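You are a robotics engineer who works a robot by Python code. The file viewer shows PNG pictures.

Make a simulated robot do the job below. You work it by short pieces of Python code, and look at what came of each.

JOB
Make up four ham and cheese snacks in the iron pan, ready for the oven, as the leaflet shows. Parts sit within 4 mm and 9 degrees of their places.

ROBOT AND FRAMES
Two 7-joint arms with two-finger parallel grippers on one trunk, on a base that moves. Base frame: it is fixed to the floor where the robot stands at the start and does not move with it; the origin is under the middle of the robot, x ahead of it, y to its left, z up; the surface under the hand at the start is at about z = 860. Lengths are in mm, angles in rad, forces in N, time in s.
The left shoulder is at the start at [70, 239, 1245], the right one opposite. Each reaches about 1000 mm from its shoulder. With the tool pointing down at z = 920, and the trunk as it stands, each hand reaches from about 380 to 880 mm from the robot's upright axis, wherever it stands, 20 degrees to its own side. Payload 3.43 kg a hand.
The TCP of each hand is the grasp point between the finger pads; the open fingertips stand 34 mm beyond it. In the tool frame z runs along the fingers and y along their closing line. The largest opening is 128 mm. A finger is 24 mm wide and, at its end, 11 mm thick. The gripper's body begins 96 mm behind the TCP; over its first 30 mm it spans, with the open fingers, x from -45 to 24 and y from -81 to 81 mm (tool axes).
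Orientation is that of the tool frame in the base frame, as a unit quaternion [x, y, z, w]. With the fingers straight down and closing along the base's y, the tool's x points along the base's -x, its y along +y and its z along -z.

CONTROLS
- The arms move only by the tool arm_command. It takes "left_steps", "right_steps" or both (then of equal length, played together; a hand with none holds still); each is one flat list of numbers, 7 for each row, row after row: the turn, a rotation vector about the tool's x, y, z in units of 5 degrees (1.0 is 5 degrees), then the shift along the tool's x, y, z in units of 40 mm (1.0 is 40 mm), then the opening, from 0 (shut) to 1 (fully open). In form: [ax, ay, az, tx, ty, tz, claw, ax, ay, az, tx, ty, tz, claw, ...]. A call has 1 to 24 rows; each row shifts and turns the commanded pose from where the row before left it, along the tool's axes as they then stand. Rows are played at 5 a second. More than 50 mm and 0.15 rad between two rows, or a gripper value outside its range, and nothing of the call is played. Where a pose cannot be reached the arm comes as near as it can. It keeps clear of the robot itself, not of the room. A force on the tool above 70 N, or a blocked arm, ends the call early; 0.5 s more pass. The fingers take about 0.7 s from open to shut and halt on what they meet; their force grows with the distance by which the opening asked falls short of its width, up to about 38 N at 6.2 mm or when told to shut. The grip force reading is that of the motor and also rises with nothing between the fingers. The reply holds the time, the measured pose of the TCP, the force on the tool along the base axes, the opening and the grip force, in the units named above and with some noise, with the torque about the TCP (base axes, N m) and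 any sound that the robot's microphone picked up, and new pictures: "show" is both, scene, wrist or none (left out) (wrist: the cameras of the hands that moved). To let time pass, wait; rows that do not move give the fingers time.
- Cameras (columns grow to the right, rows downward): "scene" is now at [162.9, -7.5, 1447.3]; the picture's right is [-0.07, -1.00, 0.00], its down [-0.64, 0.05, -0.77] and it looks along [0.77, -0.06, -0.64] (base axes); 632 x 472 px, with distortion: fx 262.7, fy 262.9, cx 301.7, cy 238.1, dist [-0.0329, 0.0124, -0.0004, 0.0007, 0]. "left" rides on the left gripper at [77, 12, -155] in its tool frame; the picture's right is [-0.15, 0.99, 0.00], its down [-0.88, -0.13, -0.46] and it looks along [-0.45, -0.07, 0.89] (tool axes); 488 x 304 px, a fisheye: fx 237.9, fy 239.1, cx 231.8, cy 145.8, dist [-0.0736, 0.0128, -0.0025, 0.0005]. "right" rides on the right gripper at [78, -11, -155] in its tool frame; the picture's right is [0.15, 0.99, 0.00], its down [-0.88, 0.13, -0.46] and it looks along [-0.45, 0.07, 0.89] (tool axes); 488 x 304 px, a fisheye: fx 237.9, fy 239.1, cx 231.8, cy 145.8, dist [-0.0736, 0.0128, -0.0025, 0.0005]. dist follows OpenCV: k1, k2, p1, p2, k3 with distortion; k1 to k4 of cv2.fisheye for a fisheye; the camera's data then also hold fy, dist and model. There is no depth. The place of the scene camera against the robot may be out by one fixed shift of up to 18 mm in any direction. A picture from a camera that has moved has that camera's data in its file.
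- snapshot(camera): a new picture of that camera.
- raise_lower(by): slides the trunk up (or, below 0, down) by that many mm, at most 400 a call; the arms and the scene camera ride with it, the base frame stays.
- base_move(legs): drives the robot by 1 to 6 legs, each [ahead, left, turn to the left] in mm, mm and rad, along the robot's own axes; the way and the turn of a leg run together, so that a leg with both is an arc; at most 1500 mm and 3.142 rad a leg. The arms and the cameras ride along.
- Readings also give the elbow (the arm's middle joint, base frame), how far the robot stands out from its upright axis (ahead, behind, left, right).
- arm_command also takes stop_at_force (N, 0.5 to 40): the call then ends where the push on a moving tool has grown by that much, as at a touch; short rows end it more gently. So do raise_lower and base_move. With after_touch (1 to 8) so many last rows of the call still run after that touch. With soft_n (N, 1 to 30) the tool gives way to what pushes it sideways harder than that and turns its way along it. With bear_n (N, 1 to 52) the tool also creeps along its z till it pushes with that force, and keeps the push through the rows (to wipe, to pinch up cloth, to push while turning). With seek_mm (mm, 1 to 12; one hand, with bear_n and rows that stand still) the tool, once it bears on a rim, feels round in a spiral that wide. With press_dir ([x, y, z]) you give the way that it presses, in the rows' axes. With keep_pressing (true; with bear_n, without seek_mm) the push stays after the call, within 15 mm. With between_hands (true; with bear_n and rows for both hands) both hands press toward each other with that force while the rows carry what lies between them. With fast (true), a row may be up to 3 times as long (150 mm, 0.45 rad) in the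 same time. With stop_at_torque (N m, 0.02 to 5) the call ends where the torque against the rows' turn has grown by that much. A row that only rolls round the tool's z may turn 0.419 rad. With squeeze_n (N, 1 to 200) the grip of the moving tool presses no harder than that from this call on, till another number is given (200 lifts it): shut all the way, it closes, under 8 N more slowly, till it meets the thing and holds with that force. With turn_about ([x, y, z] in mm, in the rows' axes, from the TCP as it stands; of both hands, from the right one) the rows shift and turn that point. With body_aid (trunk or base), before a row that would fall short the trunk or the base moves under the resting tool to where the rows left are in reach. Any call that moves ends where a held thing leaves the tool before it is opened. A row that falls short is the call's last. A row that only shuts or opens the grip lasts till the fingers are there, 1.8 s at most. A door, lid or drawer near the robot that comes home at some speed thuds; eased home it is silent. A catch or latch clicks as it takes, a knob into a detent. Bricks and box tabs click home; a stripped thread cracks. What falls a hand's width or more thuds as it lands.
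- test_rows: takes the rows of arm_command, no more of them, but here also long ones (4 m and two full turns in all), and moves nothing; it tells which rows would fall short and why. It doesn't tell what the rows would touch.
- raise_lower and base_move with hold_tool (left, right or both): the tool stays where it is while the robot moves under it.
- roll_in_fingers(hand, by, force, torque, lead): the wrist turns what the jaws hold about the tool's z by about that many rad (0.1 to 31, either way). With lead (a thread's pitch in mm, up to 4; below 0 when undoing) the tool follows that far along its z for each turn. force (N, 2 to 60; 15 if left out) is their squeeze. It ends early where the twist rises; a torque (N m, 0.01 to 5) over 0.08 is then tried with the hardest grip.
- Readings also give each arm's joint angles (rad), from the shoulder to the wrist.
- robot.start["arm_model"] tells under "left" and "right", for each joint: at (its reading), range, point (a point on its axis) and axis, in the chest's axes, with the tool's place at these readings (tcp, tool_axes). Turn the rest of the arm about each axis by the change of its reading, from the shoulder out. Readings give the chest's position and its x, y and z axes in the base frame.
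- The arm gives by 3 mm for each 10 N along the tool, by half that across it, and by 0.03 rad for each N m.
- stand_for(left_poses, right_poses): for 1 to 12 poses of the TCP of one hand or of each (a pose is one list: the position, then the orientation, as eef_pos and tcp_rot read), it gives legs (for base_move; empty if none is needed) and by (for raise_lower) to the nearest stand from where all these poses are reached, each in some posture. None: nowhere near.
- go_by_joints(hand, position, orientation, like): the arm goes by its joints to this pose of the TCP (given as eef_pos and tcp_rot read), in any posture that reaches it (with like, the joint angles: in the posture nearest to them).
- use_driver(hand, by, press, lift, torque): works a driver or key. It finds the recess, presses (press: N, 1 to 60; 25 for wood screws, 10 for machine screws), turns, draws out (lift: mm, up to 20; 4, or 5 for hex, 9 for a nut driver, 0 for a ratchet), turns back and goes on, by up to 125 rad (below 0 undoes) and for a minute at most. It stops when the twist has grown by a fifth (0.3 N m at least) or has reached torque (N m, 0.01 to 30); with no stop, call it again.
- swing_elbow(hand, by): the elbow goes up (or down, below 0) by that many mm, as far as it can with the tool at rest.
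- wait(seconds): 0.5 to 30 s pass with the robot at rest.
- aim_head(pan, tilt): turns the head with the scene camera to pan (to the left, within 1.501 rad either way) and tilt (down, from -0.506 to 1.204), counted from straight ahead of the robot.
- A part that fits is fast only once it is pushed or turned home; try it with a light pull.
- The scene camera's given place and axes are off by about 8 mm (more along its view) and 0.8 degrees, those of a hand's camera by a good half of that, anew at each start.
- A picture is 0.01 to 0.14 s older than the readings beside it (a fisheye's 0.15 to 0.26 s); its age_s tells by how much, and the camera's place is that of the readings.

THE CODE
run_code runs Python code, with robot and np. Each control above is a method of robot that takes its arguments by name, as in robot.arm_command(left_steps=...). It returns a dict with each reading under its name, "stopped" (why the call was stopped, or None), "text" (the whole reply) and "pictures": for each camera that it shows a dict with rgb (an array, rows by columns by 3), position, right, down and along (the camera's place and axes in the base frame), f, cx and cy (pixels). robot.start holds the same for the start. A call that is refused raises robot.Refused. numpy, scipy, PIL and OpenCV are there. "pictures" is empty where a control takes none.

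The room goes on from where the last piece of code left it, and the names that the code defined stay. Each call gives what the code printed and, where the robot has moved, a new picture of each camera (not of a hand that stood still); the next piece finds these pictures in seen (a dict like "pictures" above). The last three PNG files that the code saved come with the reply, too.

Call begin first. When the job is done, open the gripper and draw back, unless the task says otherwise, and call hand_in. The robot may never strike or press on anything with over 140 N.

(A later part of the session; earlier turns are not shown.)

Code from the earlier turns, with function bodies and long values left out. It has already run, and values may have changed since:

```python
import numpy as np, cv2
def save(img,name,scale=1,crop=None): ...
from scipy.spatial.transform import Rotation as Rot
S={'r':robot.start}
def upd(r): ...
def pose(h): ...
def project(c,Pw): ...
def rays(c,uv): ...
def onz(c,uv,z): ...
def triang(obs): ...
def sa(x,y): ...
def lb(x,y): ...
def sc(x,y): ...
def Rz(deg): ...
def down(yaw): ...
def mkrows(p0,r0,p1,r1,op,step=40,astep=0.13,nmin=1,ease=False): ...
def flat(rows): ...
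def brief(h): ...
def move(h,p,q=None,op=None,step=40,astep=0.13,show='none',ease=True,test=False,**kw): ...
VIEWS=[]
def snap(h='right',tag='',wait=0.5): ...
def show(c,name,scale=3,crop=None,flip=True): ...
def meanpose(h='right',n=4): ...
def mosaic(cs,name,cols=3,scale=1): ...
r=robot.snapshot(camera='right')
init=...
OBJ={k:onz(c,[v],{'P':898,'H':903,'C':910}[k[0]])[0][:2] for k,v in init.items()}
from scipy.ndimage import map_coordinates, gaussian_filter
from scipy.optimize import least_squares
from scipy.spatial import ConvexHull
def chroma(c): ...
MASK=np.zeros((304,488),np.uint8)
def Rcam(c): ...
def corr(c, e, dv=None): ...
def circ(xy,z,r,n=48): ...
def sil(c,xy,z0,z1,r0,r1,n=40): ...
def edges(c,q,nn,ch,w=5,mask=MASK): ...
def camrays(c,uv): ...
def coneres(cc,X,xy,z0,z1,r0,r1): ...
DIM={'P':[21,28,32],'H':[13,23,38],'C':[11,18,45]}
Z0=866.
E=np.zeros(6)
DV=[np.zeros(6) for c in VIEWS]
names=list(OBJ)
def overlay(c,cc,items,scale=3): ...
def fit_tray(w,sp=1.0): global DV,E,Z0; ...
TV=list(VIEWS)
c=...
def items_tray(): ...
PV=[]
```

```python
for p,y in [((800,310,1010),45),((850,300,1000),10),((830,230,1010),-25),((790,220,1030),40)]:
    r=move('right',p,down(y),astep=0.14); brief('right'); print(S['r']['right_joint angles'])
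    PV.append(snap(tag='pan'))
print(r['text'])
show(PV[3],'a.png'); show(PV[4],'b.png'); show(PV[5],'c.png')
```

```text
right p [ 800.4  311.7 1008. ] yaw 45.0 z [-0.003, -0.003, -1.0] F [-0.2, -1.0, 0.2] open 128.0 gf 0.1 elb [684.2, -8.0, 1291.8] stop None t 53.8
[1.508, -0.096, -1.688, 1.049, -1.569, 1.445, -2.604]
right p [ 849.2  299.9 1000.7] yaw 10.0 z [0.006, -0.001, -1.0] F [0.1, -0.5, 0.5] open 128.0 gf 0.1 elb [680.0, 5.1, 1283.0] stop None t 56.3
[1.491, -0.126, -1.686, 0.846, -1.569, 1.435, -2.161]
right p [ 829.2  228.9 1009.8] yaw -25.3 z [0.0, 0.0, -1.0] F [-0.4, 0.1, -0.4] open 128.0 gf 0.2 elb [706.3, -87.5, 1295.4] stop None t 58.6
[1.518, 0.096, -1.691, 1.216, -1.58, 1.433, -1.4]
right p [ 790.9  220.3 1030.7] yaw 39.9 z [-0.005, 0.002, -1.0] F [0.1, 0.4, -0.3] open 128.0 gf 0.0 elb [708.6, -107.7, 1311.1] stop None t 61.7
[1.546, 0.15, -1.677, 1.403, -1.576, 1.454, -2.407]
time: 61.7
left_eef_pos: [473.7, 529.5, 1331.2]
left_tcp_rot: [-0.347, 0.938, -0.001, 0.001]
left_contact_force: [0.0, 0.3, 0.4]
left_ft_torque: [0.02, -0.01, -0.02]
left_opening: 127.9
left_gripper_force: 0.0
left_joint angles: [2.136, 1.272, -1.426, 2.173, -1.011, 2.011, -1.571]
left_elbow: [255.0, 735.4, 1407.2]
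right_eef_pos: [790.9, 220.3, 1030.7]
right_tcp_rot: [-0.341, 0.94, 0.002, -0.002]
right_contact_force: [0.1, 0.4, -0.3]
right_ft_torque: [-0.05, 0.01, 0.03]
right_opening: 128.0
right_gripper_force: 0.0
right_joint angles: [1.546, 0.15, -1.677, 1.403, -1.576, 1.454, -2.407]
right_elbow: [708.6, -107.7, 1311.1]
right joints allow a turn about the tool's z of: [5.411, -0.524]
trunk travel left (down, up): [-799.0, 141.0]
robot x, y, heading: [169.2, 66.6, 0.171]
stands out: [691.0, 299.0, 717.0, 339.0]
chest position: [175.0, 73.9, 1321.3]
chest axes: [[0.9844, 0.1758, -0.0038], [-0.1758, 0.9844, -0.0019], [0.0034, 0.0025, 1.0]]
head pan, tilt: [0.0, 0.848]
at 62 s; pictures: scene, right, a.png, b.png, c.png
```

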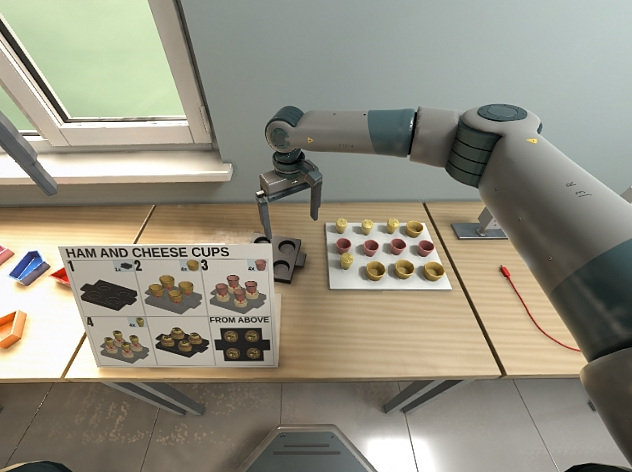

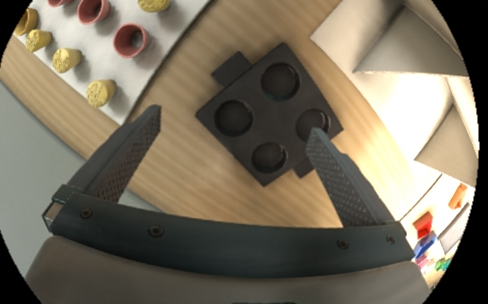

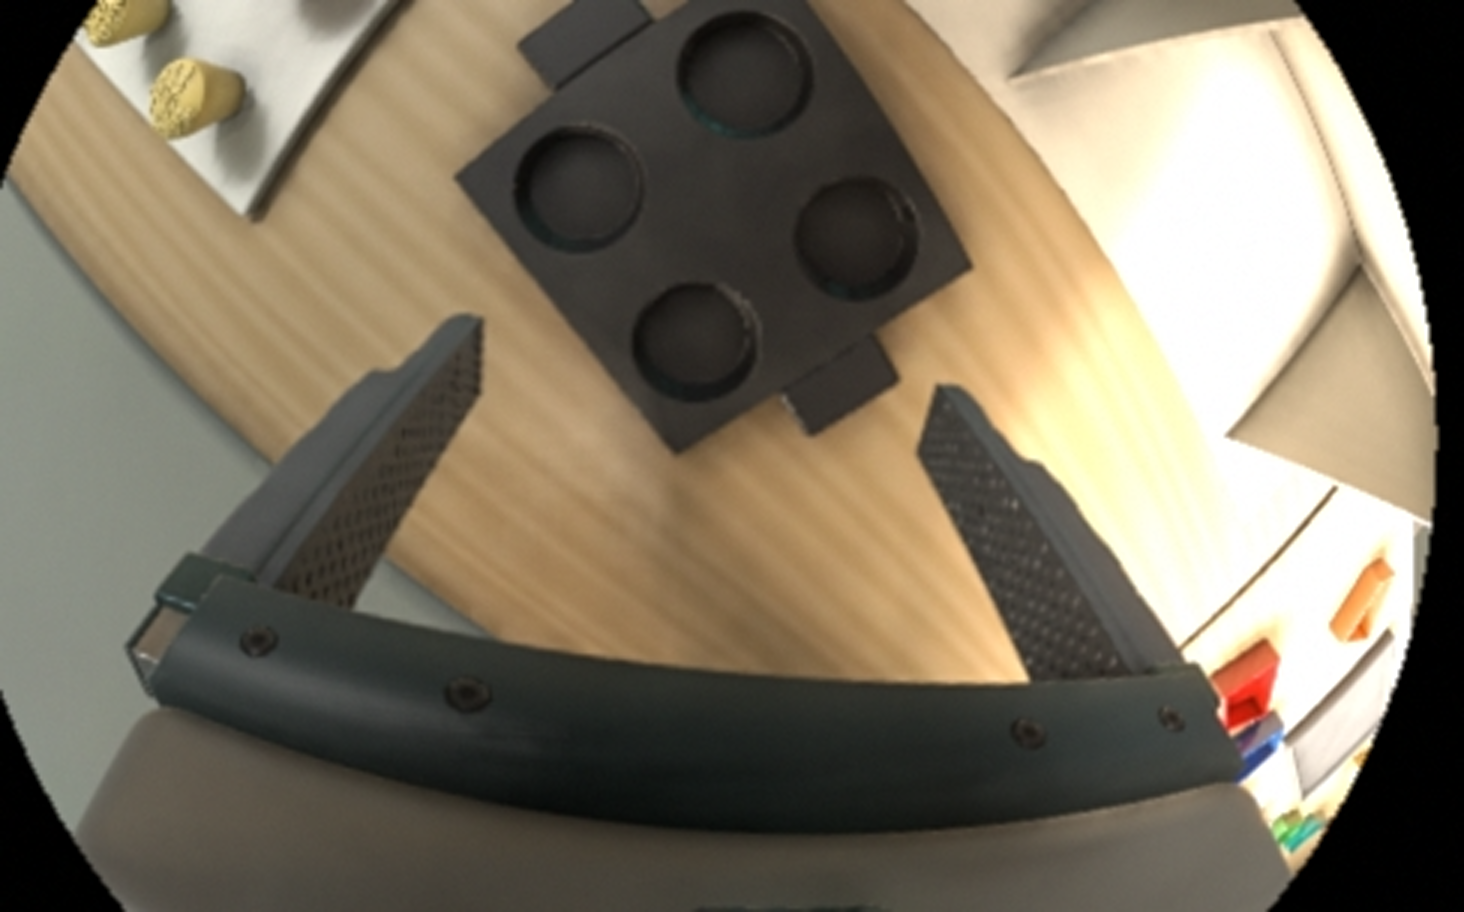

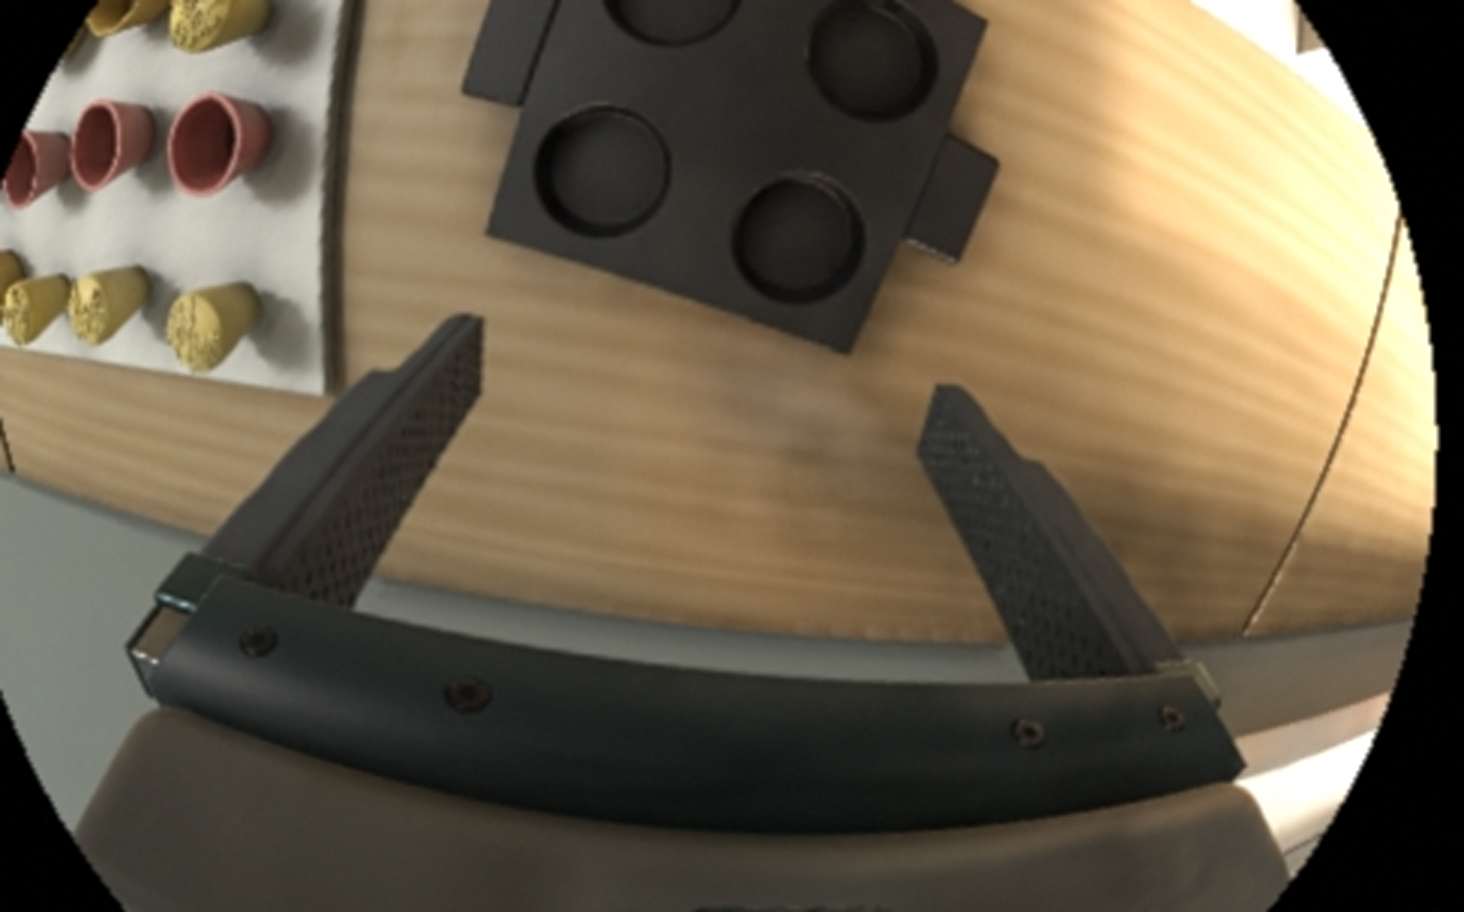

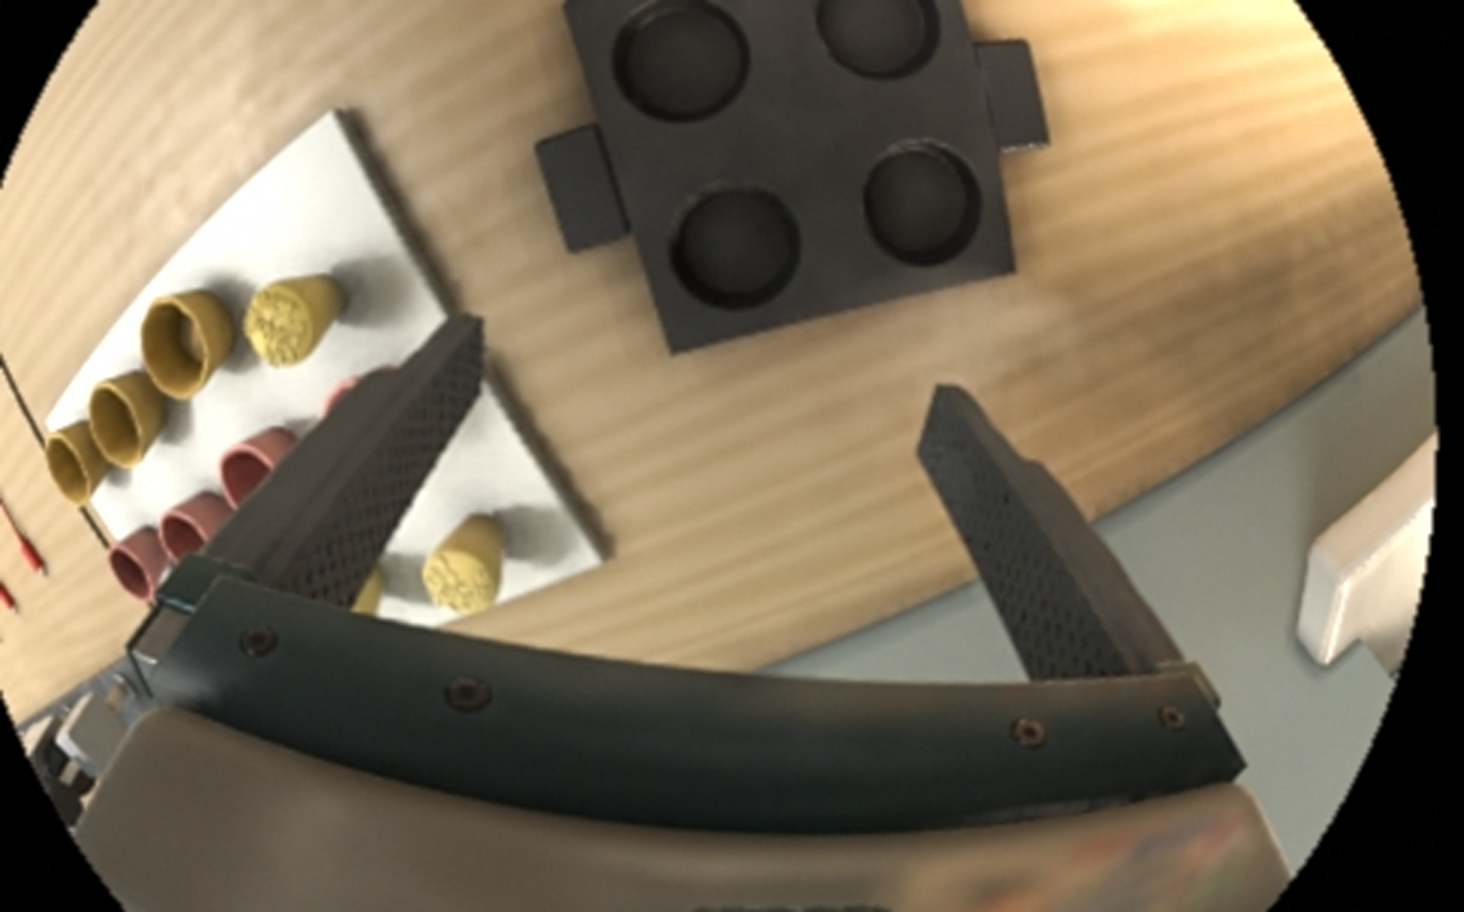

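```python
def u3(x,y): return ((x+.5)/3-.5,(y+.5)/3-.5)
PC=[corr(c,E) for c in PV]
def tri(d): return triang([(PC[i],u3(*v)) for i,v in d.items()])
cor={'FR':tri({1:(598,186),2:(588,165),3:(455,178),4:(486,234),5:(671,354)}),
'FL':tri({1:(695,494),2:(675,482),3:(678,455),4:(849,354),5:(1016,271)}),
'NL':tri({3:(972,266),4:(988,20),6:(343*3,131*3)}),
'NR':tri({1:(945,110),2:(942,100),6:(285*3,42*3)})}
for k,v in cor.items(): print(k,v)
wl={'FR':tri({1:(706,245),3:(579,187),4:(602,170),5:(736,246)}),'NR':tri({1:(883,204),3:(745,73),5:(681,59)}),'FL':tri({1:(751,407),3:(697,341),4:(798,237),5:(922,202)}),'NL':tri({1:(913,368),3:(857,237),4:(872,58)})}
for k,v in wl.items(): print(k,v)
print('rib tip',tri({1:(1080,277),3:(1012,77),6:(354*3,72*3)}))
print('rib2 tip',tri({3:(1226,436),6:(415*3,159*3)}))
print('foot corner',tri({1:(1011,132),6:(310*3,38*3)}))
WELL={k:v[0][:2] for k,v in wl.items()}; ZP=np.mean([v[0][2] for v in cor.values()]); RW=24.
def well_edges(c,cc,xy,z,r,w=3):
    q=project(cc,circ(xy,z,r,48)); ctr=q.mean(0); nn=(q-ctr)/np.linalg.norm(q-ctr,axis=1)[:,None]
    L=np.log(chroma(c)['L']+3); s=np.arange(-w-1,w+1.01,0.25); out=[]
    for p,n in zip(q,nn):
        pts=p+s[:,None]*n
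        if pts[:,0].min()<2 or pts[:,0].max()>485 or pts[:,1].min()<1 or pts[:,1].max()>302: continue
        if MASK[pts[:,1].astype(int),pts[:,0].astype(int)].any(): continue
        v=map_coordinates(L,[pts[:,1],pts[:,0]],order=1); g=v[8:]-v[:-8]; i=np.argmax(g)
        if i in(0,len(g)-1) or g[i]<0.2: continue
        gg=np.clip(g-0.6*g[i],0,None); gg[np.abs(np.arange(len(g))-i)>6]=0
        out.append(p+(gg@s[4:-4]/gg.sum())*n)
    return np.array(out).reshape(-1,2)
wn=list(WELL); DP=np.zeros((len(PV),3))
for it in range(3):
    obs=[(i,k,camrays(PV[i],e)) for i in range(len(PV)) for k in wn for e in [well_edges(PV[i],corr(PV[i],E,np.r_[0,0,0,DP[i]]),WELL[k],ZP,RW)] if len(e)>8]
    def f(x):
        W=dict(zip(wn,x[2:10].reshape(4,2))); dp=x[10:].reshape(-1,3)
        cs=[corr(c,E,np.r_[0,0,0,dp[i]]) for i,c in enumerate(PV)]
        return np.r_[np.concatenate([coneres(cs[i],X,W[k],x[0],x[0],x[1],x[1]) for i,k,X in obs]),dp.ravel()*2]
    s=least_squares(f,np.r_[ZP,RW,np.ravel([WELL[k] for k in wn]),DP.ravel()],loss='soft_l1',f_scale=0.5)
    ZP,RW=s.x[:2]; WELL=dict(zip(wn,s.x[2:10].reshape(4,2))); DP=s.x[10:].reshape(-1,3)
print(ZP,RW,WELL,np.median(np.abs(s.fun)));print(DP)
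im=overlay(PV[3],PC[3],[(circ(WELL[k],ZP,RW,24),(0,255,0)) for k in wn]); save(np.clip(255*(im/255.)**0.55,0,255).astype(np.uint8),'a.png',2,(400,0,1050,480))
```

```text
FR (array([850.13, 208.52, 884.73]), [array([0.3, 0.9]), array([-0.9,  0.3]), array([-1. , -1.4]), array([0.4, 0.3]), array([ 0., -1.])])
FL (array([852.47, 362.91, 886.72]), [array([0.6, 0.8]), array([-0.8, -0.2]), array([-0.9, -0.6]), array([0.3, 0.4]), array([-0.3, -1. ])])
NL (array([700.78, 363.82, 891.82]), [array([-0.1, -0.3]), array([-0.2,  0.5]), array([0.5, 0. ])])
NR (array([693.97, 211.57, 881.37]), [array([ 0.8, -0.2]), array([-0.9, -0. ]), array([0.2, 0.1])])
FR (array([813.87, 246.53, 883.65]), [array([0.2, 0.3]), array([-0.8, -0.4]), array([0.4, 0.8]), array([-0.5, -0.8])])
NR (array([734.04, 248.6 , 879.76]), [array([-0.2,  0.2]), array([-0.6, -0.3]), array([ 0.2, -0.6])])
FL (array([815.35, 326.82, 881.97]), [array([0.1, 0.5]), array([-0.8, -0.8]), array([0.5, 0.7]), array([-0.3, -0.7])])
NL (array([735.07, 329.58, 879.11]), [array([-0. ,  0.3]), array([-0.3, -0.9]), array([0.5, 0.3])])
rib tip (array([630.51, 310.12, 867.36]), [array([0.3, 1. ]), array([-0.2, -0.3]), array([-0.5, -0.6])])
rib2 tip (array([575.46, 577.56, 853.32]), [array([0.6, 0.1]), array([-0.5, -0. ])])
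foot corner (array([661.36, 228.06, 874.84]), [array([0.3, 0.4]), array([-0.5, -0.3])])
886.0278629973528 25.838841939297254 {'FR': array([814.16, 246.46]), 'NR': array([734.23, 248.11]), 'FL': array([815.95, 326.07]), 'NL': array([736.07, 327.76])} 0.25030849592457827
[[-0.16  0.05 -0.88]
 [-0.28  0.54  0.28]
 [ 1.16 -0.03 -0.37]
 [-0.17 -1.72  0.17]
 [ 0.49 -0.01  0.06]
 [-1.   -0.17 -0.26]
 [ 0.9   0.21  0.8 ]]
at 62 s; pictures: a.png
```

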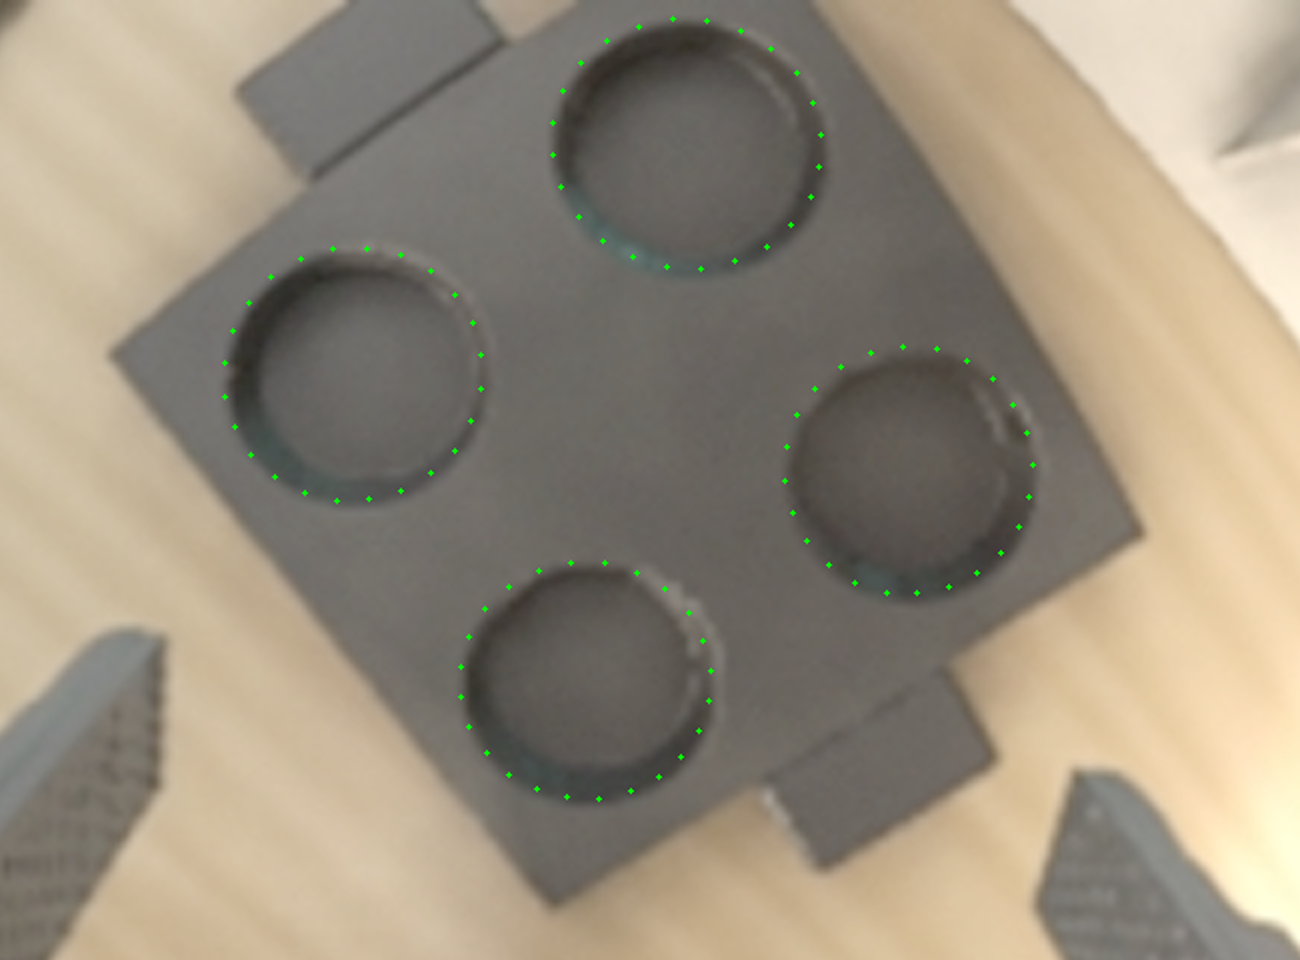

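```python
allv=[c for c in VIEWS if 'tp' in c]
TC_p=np.mean([c['tq'].inv().apply(c['position']-c['tp']) for c in allv],0)
TC_R=Rot.from_matrix([c['tq'].inv().as_matrix()@Rcam(c) for c in allv]).mean()
print(TC_p,TC_R.as_euler('xyz',degrees=True))
def toolcam(c=None):
    # camera in the tool frame, corrected
    d=dict(c if c is not None else VIEWS[0]); d['position']=TC_p.copy(); d['right'],d['down'],d['along']=TC_R.as_matrix().T
    return corr(d,E)
def est(c):
    # tool pose from the camera's place and the TCP reading
    q=Rot.from_matrix(Rcam(c))*TC_R.inv(); p=c['position']-q.apply(TC_p)
    return 0.65*p+0.35*c['tp'], Rot.from_quat([q.as_quat(),c['tq'].as_quat()]).mean()
move('right',(790,60,1040),down(10),op=0.0)
move('right',(722,22,960),down(10),op=0.0); brief('right')
c=snap(tag='shut'); tc=toolcam()
pts=np.array([[x,y,34] for x in(-12,0,12) for y in (-11,0,11)])
save(overlay(c,tc,[(pts,(255,0,0))],scale=8),'a.png',1,(8*180,8*70,8*290,8*190))
c0=TV[3]
pts=np.array([[x,y,34] for x in(-12,0,12) for y in (-64,64,-75,75)])
save(overlay(c0,tc,[(pts,(255,0,0))],scale=6),'b.png',1,(6*120,6*80,6*360,6*180))
```

```text
[  78.37  -11.   -154.44] [-27.08  -0.    81.59]
right p [724.1  22.5 960.6] yaw 9.6 z [0.0, 0.0, -1.0] F [-0.1, -0.3, 0.7] open 0.0 gf 29.4 elb [679.2, -307.2, 1271.0] stop None t 65.3
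at 66 s; pictures: scene, right, a.png, b.png
```

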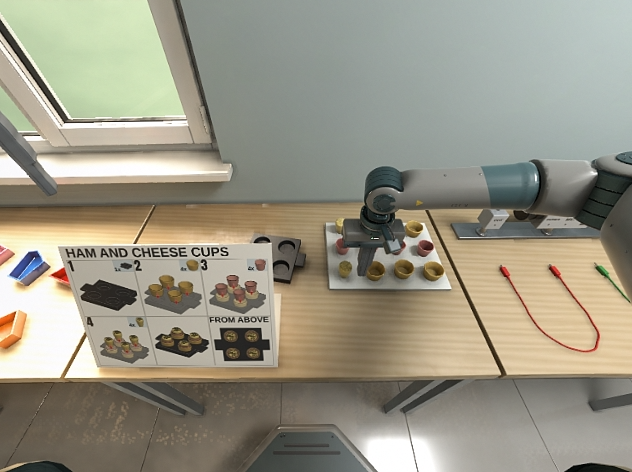

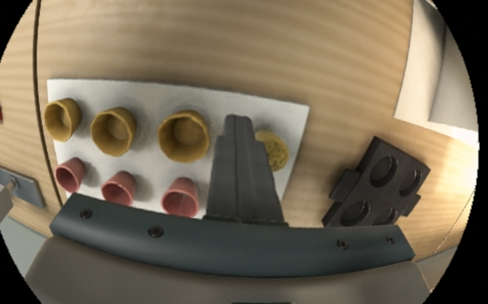

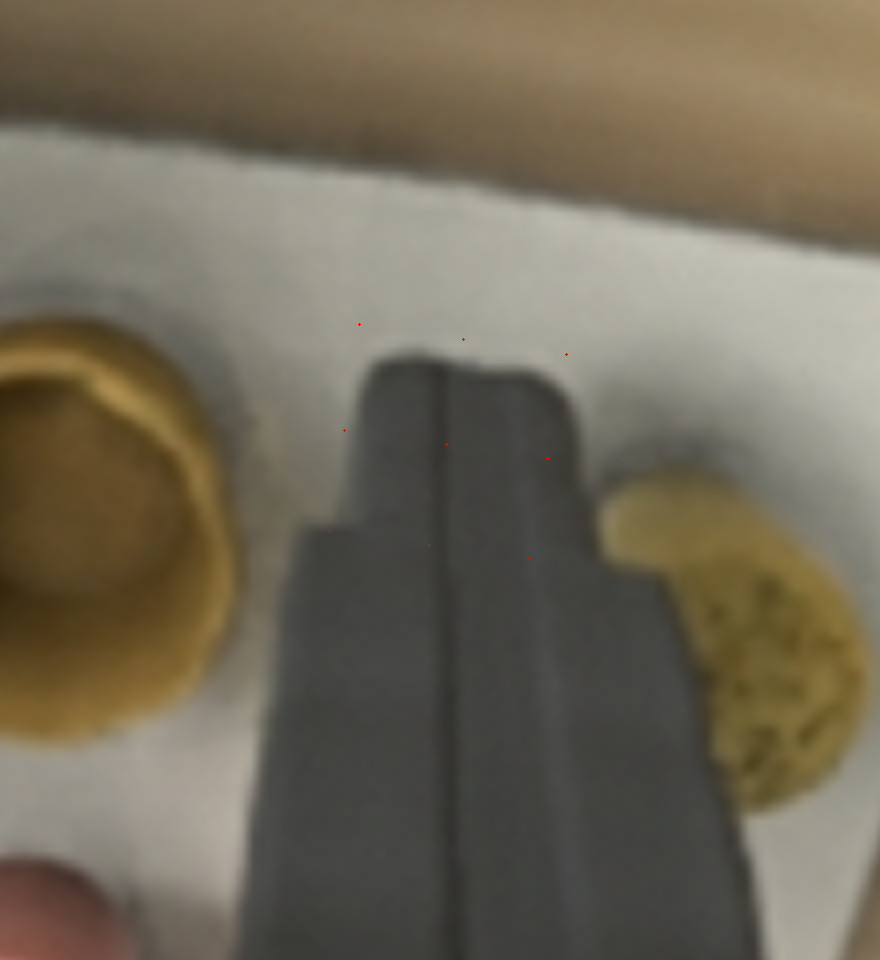

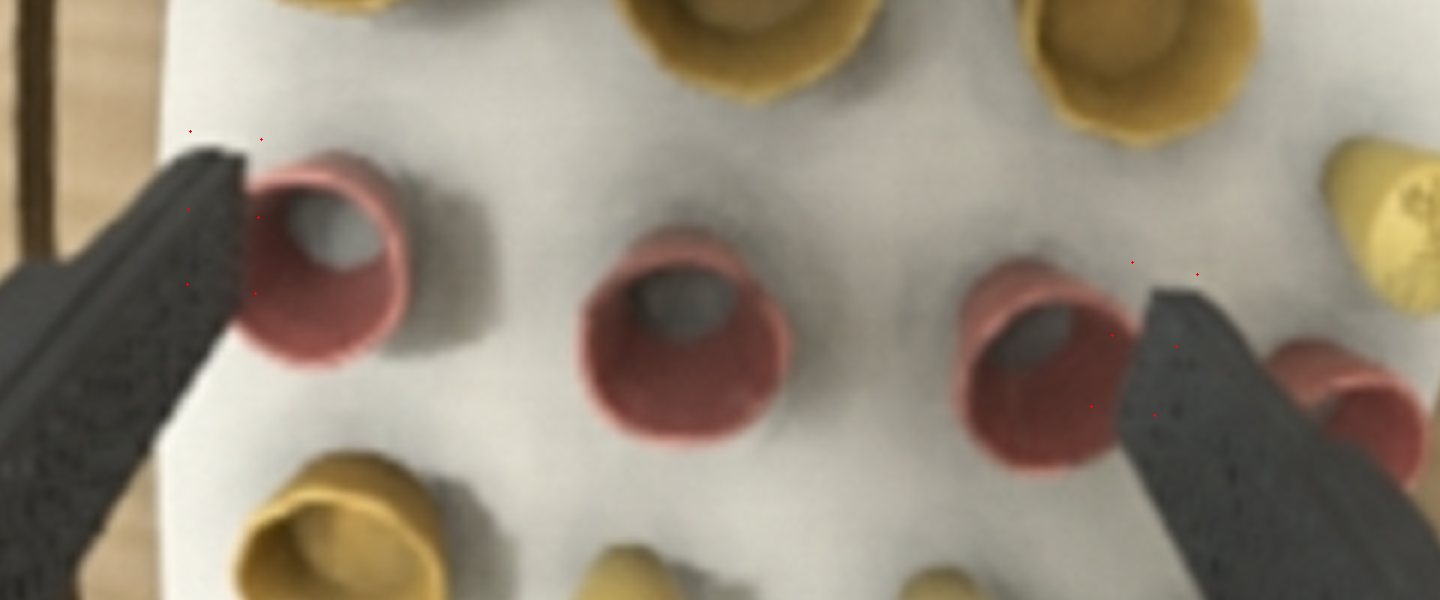

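```python
move('right',(724,22,930),down(10),op=0.0); brief('right')
r=upd(robot.arm_command(right_steps=[0,0,0,0,0,1.5/40,0]*24,stop_at_force=2.5,show='none')); brief('right')
c=snap(tag='touch'); brief('right'); print(est(c)[0])
TOUCH=c
move('right',pose('right')[0]+[0,0,15]); brief('right')
```

```text
right p [722.4  22.5 929.6] yaw 10.2 z [-0.004, -0.002, -1.0] F [0.9, 0.3, 0.6] open 0.0 gf 29.2 elb [676.6, -304.2, 1248.8] stop None t 66.6
right p [722.8  21.1 906.7] yaw 10.2 z [-0.004, -0.002, -1.0] F [0.0, -1.7, 0.1] open 0.0 gf 29.1 elb [675.8, -300.2, 1241.7] stop stopped in row 19 (right hand): the force on the tool changed by as much as was asked; the commanded pose now lies on the row's line, as far along as the tool got t 70.8
right p [722.9  21.1 906.8] yaw 10.2 z [-0.004, -0.002, -1.0] F [0.5, -0.5, -0.6] open 0.0 gf 29.9 elb [675.8, -300.2, 1241.7] stop None t 71.3
[721.58  21.14 907.47]
right p [722.4  20.7 921.1] yaw 10.2 z [-0.002, -0.002, -1.0] F [-0.3, -0.3, 0.2] open 0.0 gf 29.6 elb [677.1, -304.1, 1253.9] stop None t 72.1
at 72 s; pictures: scene, right
```

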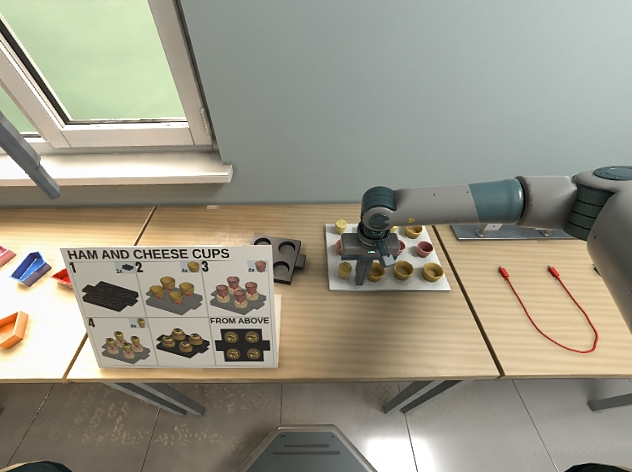

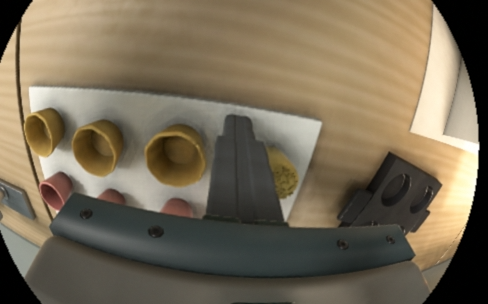

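```python
move('right',(724,22,990)); 
MASK_SHUT=np.zeros((304,488),np.uint8)
cv2.fillPoly(MASK_SHUT,[np.array([(0,215),(50,205),(70,188),(200,212),(212,130),(222,110),(255,110),(270,140),(284,220),(398,216),(488,216),(488,304),(0,304)])],1)
for c in VIEWS: c['mask']=MASK_SHUT if c['tag'] in('shut','touch') else MASK
TV=[c for c in VIEWS if c['tag'] in ('tray','shut','touch')]+[PV[4],PV[5],PV[6]]
DV=DV+[np.zeros(6) for _ in range(len(TV)-len(DV))]
dz=Z0-872.7
E[3:]+=TC_R.inv().apply([0,0,dz]); Z0-=dz; ZP-=dz
FS=1.0
def fit_tray(w,freef=False):
    global Z0,E,DV,FS
    obs=[]
    for vi,c in enumerate(TV):
        cc=corr(c,E,DV[vi])
        for k in names:
            r0,r1,h=DIM[k[0]]
            q,nn=sil(cc,OBJ[k],Z0,Z0+h,r0,r1)
            if np.linalg.norm(q.mean(0)-[232,146])>190: continue
            e=edges(c,q,nn,'R' if k[0]=='H' else 'Y',w,c['mask'])
            if len(e)>=8: obs.append((vi,k,e))
    uv=np.vstack([o[2] for o in obs]); idx=np.cumsum([0]+[len(o[2]) for o in obs])
    x0=np.r_[E,1.0,np.ravel([DIM[t] for t in 'PHC']),np.ravel([OBJ[k] for k in names]),np.ravel(DV)]
    cache={}
    def f(x):
        e=x[:6]; fs=x[6]; dm=dict(zip('PHC',x[7:16].reshape(3,3))); ob=dict(zip(names,x[16:40].reshape(12,2))); dv=x[40:].reshape(-1,6)
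        if fs not in cache:
            c=dict(TV[0]); c['f']*=fs; c['fy']*=fs; cache[fs]=camrays(c,uv)
        X=cache[fs]
        cs=[corr(c,e,dv[i]) for i,c in enumerate(TV)]
        res=[coneres(cs[vi],X[idx[j]:idx[j+1]],ob[k],Z0,Z0+dm[k[0]][2],dm[k[0]][0],dm[k[0]][1]) for j,(vi,k,_) in enumerate(obs)]
        return np.r_[np.concatenate(res),(fs-1)/(0.03 if freef else 1e-5),e[:3]/0.01,e[3:]/12,(dv[:,:3]/0.0015).ravel()*0.8,(dv[:,3:]/0.8).ravel()*0.8]
    s=least_squares(f,x0,loss='soft_l1',f_scale=1.0,x_scale='jac',max_nfev=12)
    x=s.x; n=len(uv)
    print('n',n,'med',np.median(np.abs(s.fun[:n])),'cost',s.cost,'E',np.degrees(x[:3]),x[3:6],'tool',TC_R.apply(x[3:6]),'fs',x[6],x[7:16])
    if freef: return
    E=x[:6]
    for t,v in zip('PHC',x[7:16].reshape(3,3)): DIM[t]=list(v)
    for k,v in zip(names,x[16:40].reshape(12,2)): OBJ[k]=v
    DV=list(x[40:].reshape(-1,6))
fit_tray(4); fit_tray(3); fit_tray(3,True)
print(OBJ)
for c,d in zip(TV,DV): print(c['tag'],np.degrees(d[:3]),d[3:])
tc=toolcam()
pts=np.array([[x,y,34] for x in(-12,0,12) for y in (-11,0,11)])
save(overlay(TOUCH,tc,[(pts,(255,0,0))],scale=8),'a.png',1,(8*180,8*70,8*290,8*190))
pts=np.array([[x,y,34] for x in(-12,0,12) for y in (-64,64,-75,75)])
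save(overlay(TV[3],tc,[(pts,(255,0,0))],scale=6),'b.png',1,(6*120,6*80,6*360,6*180))
```

```text
n 3616 med 0.2747197229297811 cost 286.8261132141449 E [ 0.18  0.1  -0.13] [-4.23 -1.6   7.82] tool [-2.73 -3.87  7.69] fs 1.0000000312895756 [20.07 26.69 29.46 14.96 23.06 33.04 10.48 18.5  40.54]
n 3679 med 0.27621646402488764 cost 295.7305083284446 E [ 0.2   0.1  -0.13] [-4.25 -1.42  7.68] tool [-2.83 -3.87  7.49] fs 1.0000000385857328 [20.06 26.7  29.56 15.   23.06 33.17 10.45 18.5  40.67]
n 3681 med 0.27399153411687394 cost 291.9269964468393 E [ 0.22  0.08 -0.13] [-4.18 -1.31  7.1 ] tool [-2.66 -3.83  6.92] fs 1.001826830159739 [20.03 26.7  29.61 14.99 23.05 33.23 10.44 18.5  40.72]
{'P1': array([757.86, -21.01]), 'P2': array([ 776.98, -100.41]), 'P3': array([ 784.33, -181.64]), 'P4': array([ 943.2 , -144.75]), 'H1': array([830.79,  73.91]), 'H2': array([838.01,  -7.49]), 'H3': array([857.12, -87.1 ]), 'H4': array([ 864.6 , -168.57]), 'C1': array([772.98,  60.9 ]), 'C2': array([911.23,  87.  ]), 'C3': array([918.57,   5.59]), 'C4': array([937.86, -74.04])}
tray [ 0.03 -0.03 -0.02] [-0.21  0.31 -0.32]
tray [ 0.03 -0.05  0.03] [0.24 0.56 0.12]
tray [0.05 0.03 0.02] [-0.75  0.35  0.37]
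tray [0.01 0.   0.03] [-0.38  0.33  1.35]
tray [-0.03  0.    0.  ] [0.05 1.11 0.86]
tray [-0.05  0.03  0.01] [-0.06  0.12  0.47]
tray [-0.04 -0.06 -0.03] [ 0.23 -0.38  0.6 ]
tray [0.06 0.1  0.03] [-0.36  0.18 -0.75]
tray [-0.    0.12 -0.03] [ 0.15  0.02 -0.08]
shut [ 0.02 -0.01 -0.04] [-0.3  -0.54 -0.88]
touch [-0.07 -0.1  -0.02] [ 1.45 -0.05 -1.3 ]
pan [-0.02  0.05  0.03] [-0.04 -0.72 -0.76]
pan [-0.04  0.05 -0.03] [-0.13 -0.83 -0.33]
pan [0.03 0.01 0.02] [ 0.62 -0.42  0.49]
at 73 s; pictures: scene, right, a.png, b.png
```

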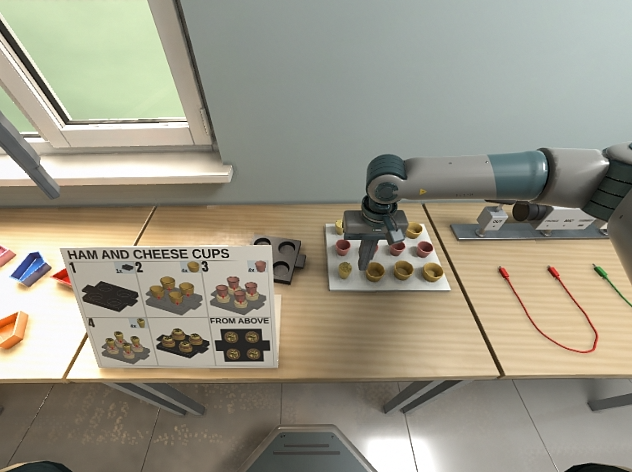

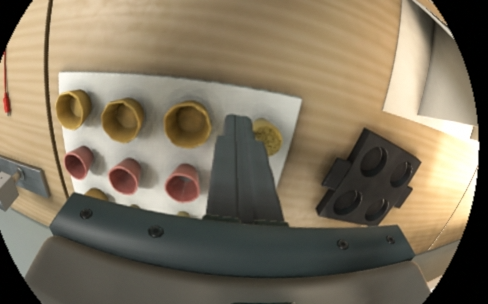

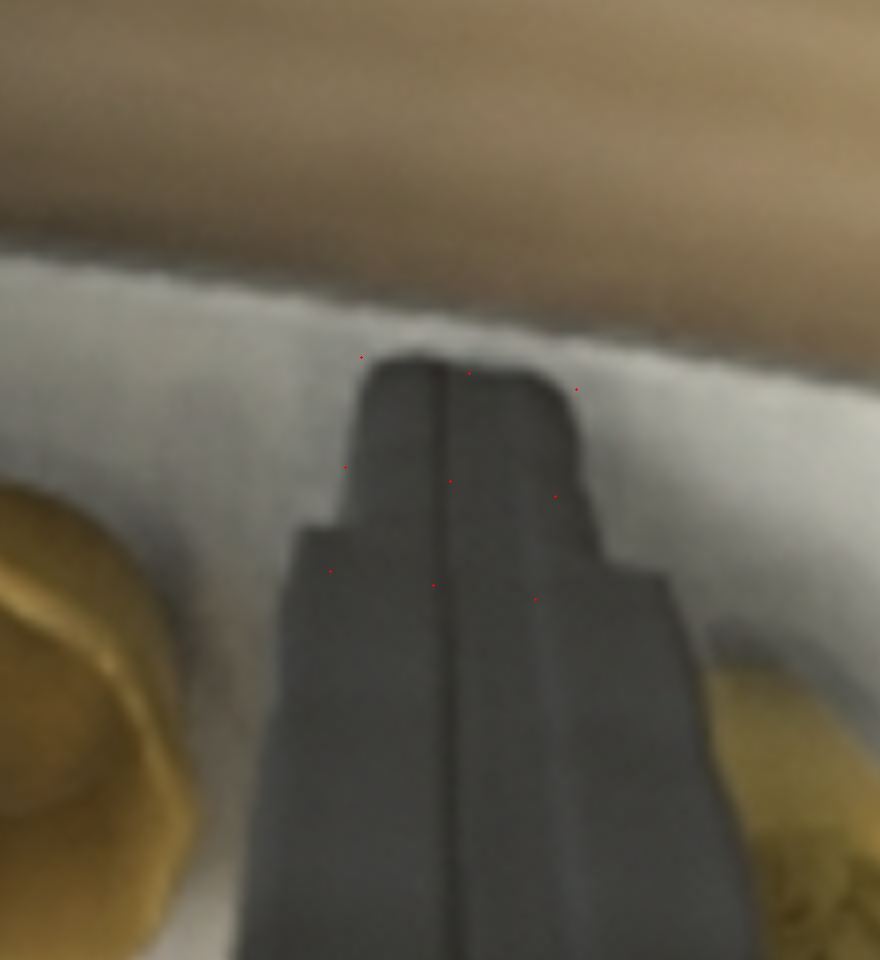

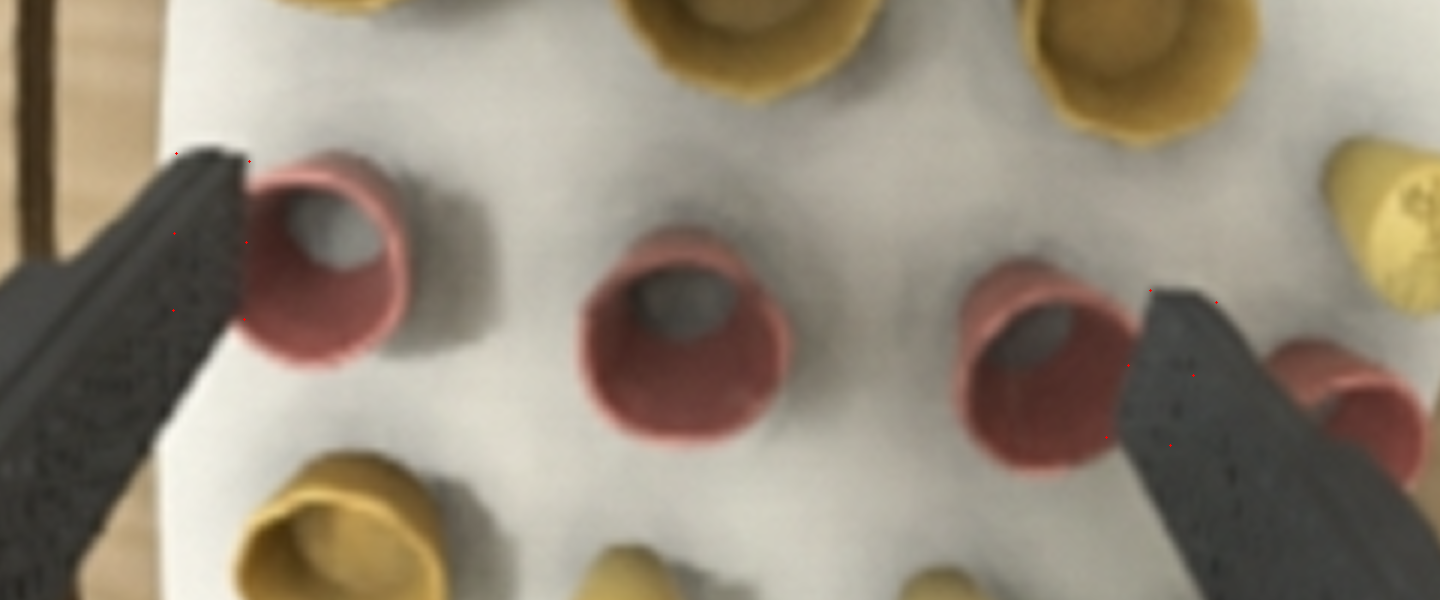

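```python
PC=[corr(c,E) for c in PV]
cor={'FR':tri({1:(598,186),2:(588,165),3:(455,178),4:(486,234),5:(671,354)}),
'FL':tri({1:(695,494),2:(675,482),3:(678,455),4:(849,354),5:(1016,271)}),
'NL':tri({3:(972,266),4:(988,20),6:(343*3,131*3)}),
'NR':tri({1:(945,110),2:(942,100),6:(285*3,42*3)})}
for k,v in cor.items(): print(k,v[0])
# pan model: x=[cx,cy,ang,ztop,half_x,half_y,pitch/2,rwell]
PAN=np.array([774.3,287.2,np.radians(-1.2),878.,77.,77.,40.,26.])
def panpt(P_,l):
    l=np.atleast_2d(l); ca,sa_=np.cos(P_[2]),np.sin(P_[2])
    return np.stack([P_[0]+ca*l[:,0]-sa_*l[:,1],P_[1]+sa_*l[:,0]+ca*l[:,1],np.full(len(l),P_[3])],1)
WS={'FR':(1,-1),'NR':(-1,-1),'FL':(1,1),'NL':(-1,1)}
def wellxy(k,P_=None):
    P_=PAN if P_ is None else P_
    return panpt(P_,np.array(WS[k])*P_[6])[0,:2]
def pan_edges(c,cc,P_,w=4,mask=None):
    mask=c.get('mask',MASK) if mask is None else mask
    L=chroma(c)['L']; out=[]
    s=np.arange(-w-1,w+1.01,0.25)
    for ax,sg in((0,1),(0,-1),(1,1),(1,-1)):
        t=np.arange(-71,72,3.0)
        if ax==1: t=t[np.abs(t)>33]
        l=np.zeros((len(t),2)); l[:,ax]=sg*P_[4+ax]; l[:,1-ax]=t
        l2=l.copy(); l2[:,ax]+=sg
        W=panpt(P_,l); W2=panpt(P_,l2)
        if np.dot(cc['position']-W[0],W2[0]-W[0])>-3: continue   # side face seen
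        l3=l.copy(); l3[:,1-ax]+=1
        q=project(cc,W); tt=project(cc,panpt(P_,l3))-q; nn=np.stack([tt[:,1],-tt[:,0]],1); nn/=np.linalg.norm(nn,axis=1)[:,None]
        nn*=np.sign(np.sum(nn*(project(cc,W2)-q),1))[:,None]
        e=[]
        for p,n in zip(q,nn):
            pts=p+s[:,None]*n
            if pts[:,0].min()<2 or pts[:,0].max()>485 or pts[:,1].min()<1 or pts[:,1].max()>302: continue
            if mask[pts[:,1].astype(int),pts[:,0].astype(int)].any(): continue
            v=map_coordinates(L,[pts[:,1],pts[:,0]],order=1); g=v[8:]-v[:-8]; i=np.argmax(g)
            if i in(0,len(g)-1) or g[i]<15 or v[0]>100: continue
            gg=np.clip(g-0.6*g[i],0,None); gg[np.abs(np.arange(len(g))-i)>6]=0
            e.append(p+(gg@s[4:-4]/gg.sum())*n)
        if len(e)>2: out.append((ax,sg,np.array(e)))
    return out
def panloc(cc,X,P_):
    d=X@np.stack([cc['right'],cc['down'],cc['along']]); t=(P_[3]-cc['position'][2])/d[:,2]
    p=cc['position'][:2]+t[:,None]*d[:,:2]-P_[:2]; ca,sa_=np.cos(P_[2]),np.sin(P_[2])
    return np.stack([ca*p[:,0]+sa_*p[:,1],-sa_*p[:,0]+ca*p[:,1]],1),250/(cc['position'][2]-P_[3])
DP=np.zeros((len(PV),3))
for it in range(3):
    ccs=[corr(c,E,np.r_[0,0,0,DP[i]]) for i,c in enumerate(PV)]
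    ow=[(i,k,camrays(PV[i],e)) for i in range(len(PV)) for k in WS for e in [well_edges(PV[i],ccs[i],wellxy(k),PAN[3],PAN[7])] if len(e)>8]
    oe=[(i,ax,sg,camrays(PV[i],e)) for i in range(len(PV)) for ax,sg,e in pan_edges(PV[i],ccs[i],PAN)]
    def f(x):
        P_=x[:8]; dp=x[8:].reshape(-1,3); cs=[corr(c,E,np.r_[0,0,0,dp[i]]) for i,c in enumerate(PV)]; res=[]
        for i,k,X in ow:
            l,sc_=panloc(cs[i],X,P_); res.append(0.5*sc_*(np.linalg.norm(l-np.array(WS[k])*P_[6],axis=1)-P_[7]))
        for i,ax,sg,X in oe:
            l,sc_=panloc(cs[i],X,P_); res.append(sc_*(sg*l[:,ax]-P_[4+ax]))
        return np.r_[np.concatenate(res),dp.ravel()*0.7]
    s=least_squares(f,np.r_[PAN,DP.ravel()],loss='soft_l1',f_scale=0.5,x_scale='jac')
    PAN=s.x[:8]; DP=s.x[8:].reshape(-1,3)
    print(PAN,np.degrees(PAN[2]),np.median(np.abs(s.fun)))
print(DP); print({k:wellxy(k) for k in WS})
def items_pan(P_=None):
    P_=PAN if P_ is None else P_
    t=np.linspace(-1,1,30); o=np.ones(30)
    l=np.vstack([np.c_[t,o],np.c_[t,-o],np.c_[o,t],np.c_[-o,t]])*P_[4:6]
    return [(panpt(P_,l),(0,255,255))]+[(circ(wellxy(k,P_),P_[3],P_[7],24),(0,255,0)) for k in WS]
im=overlay(PV[3],corr(PV[3],E,np.r_[0,0,0,DP[3]]),items_pan()); save(np.clip(255*(im/255.)**0.55,0,255).astype(np.uint8),'a.png',2,(400,0,1050,480))
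```

```text
FR [850.53 207.53 873.98]
FL [852.77 363.81 874.97]
NL [699.91 362.79 883.45]
NR [693.21 210.43 870.98]
[774.15 287.22  -0.02 874.37  78.49  78.77  40.42  26.17] -1.117422341957808 0.12559415797705772
[774.15 287.21  -0.02 874.35  78.5   78.78  40.42  26.17] -1.1120510115093998 0.12594988581066804
[774.15 287.21  -0.02 874.36  78.5   78.78  40.42  26.17] -1.1118403391608274 0.12608976545280004
[[-0.1  -0.45 -0.94]
 [-0.62  0.63  0.35]
 [ 0.87  0.23 -0.59]
 [-0.57 -0.89  0.33]
 [ 0.53  0.9   0.2 ]
 [-0.63 -0.4  -0.31]
 [ 0.71  0.04  0.72]]
{'FR': array([813.78, 246.02]), 'NR': array([732.95, 247.58]), 'FL': array([815.35, 326.85]), 'NL': array([734.52, 328.41])}
at 73 s; pictures: a.png
```

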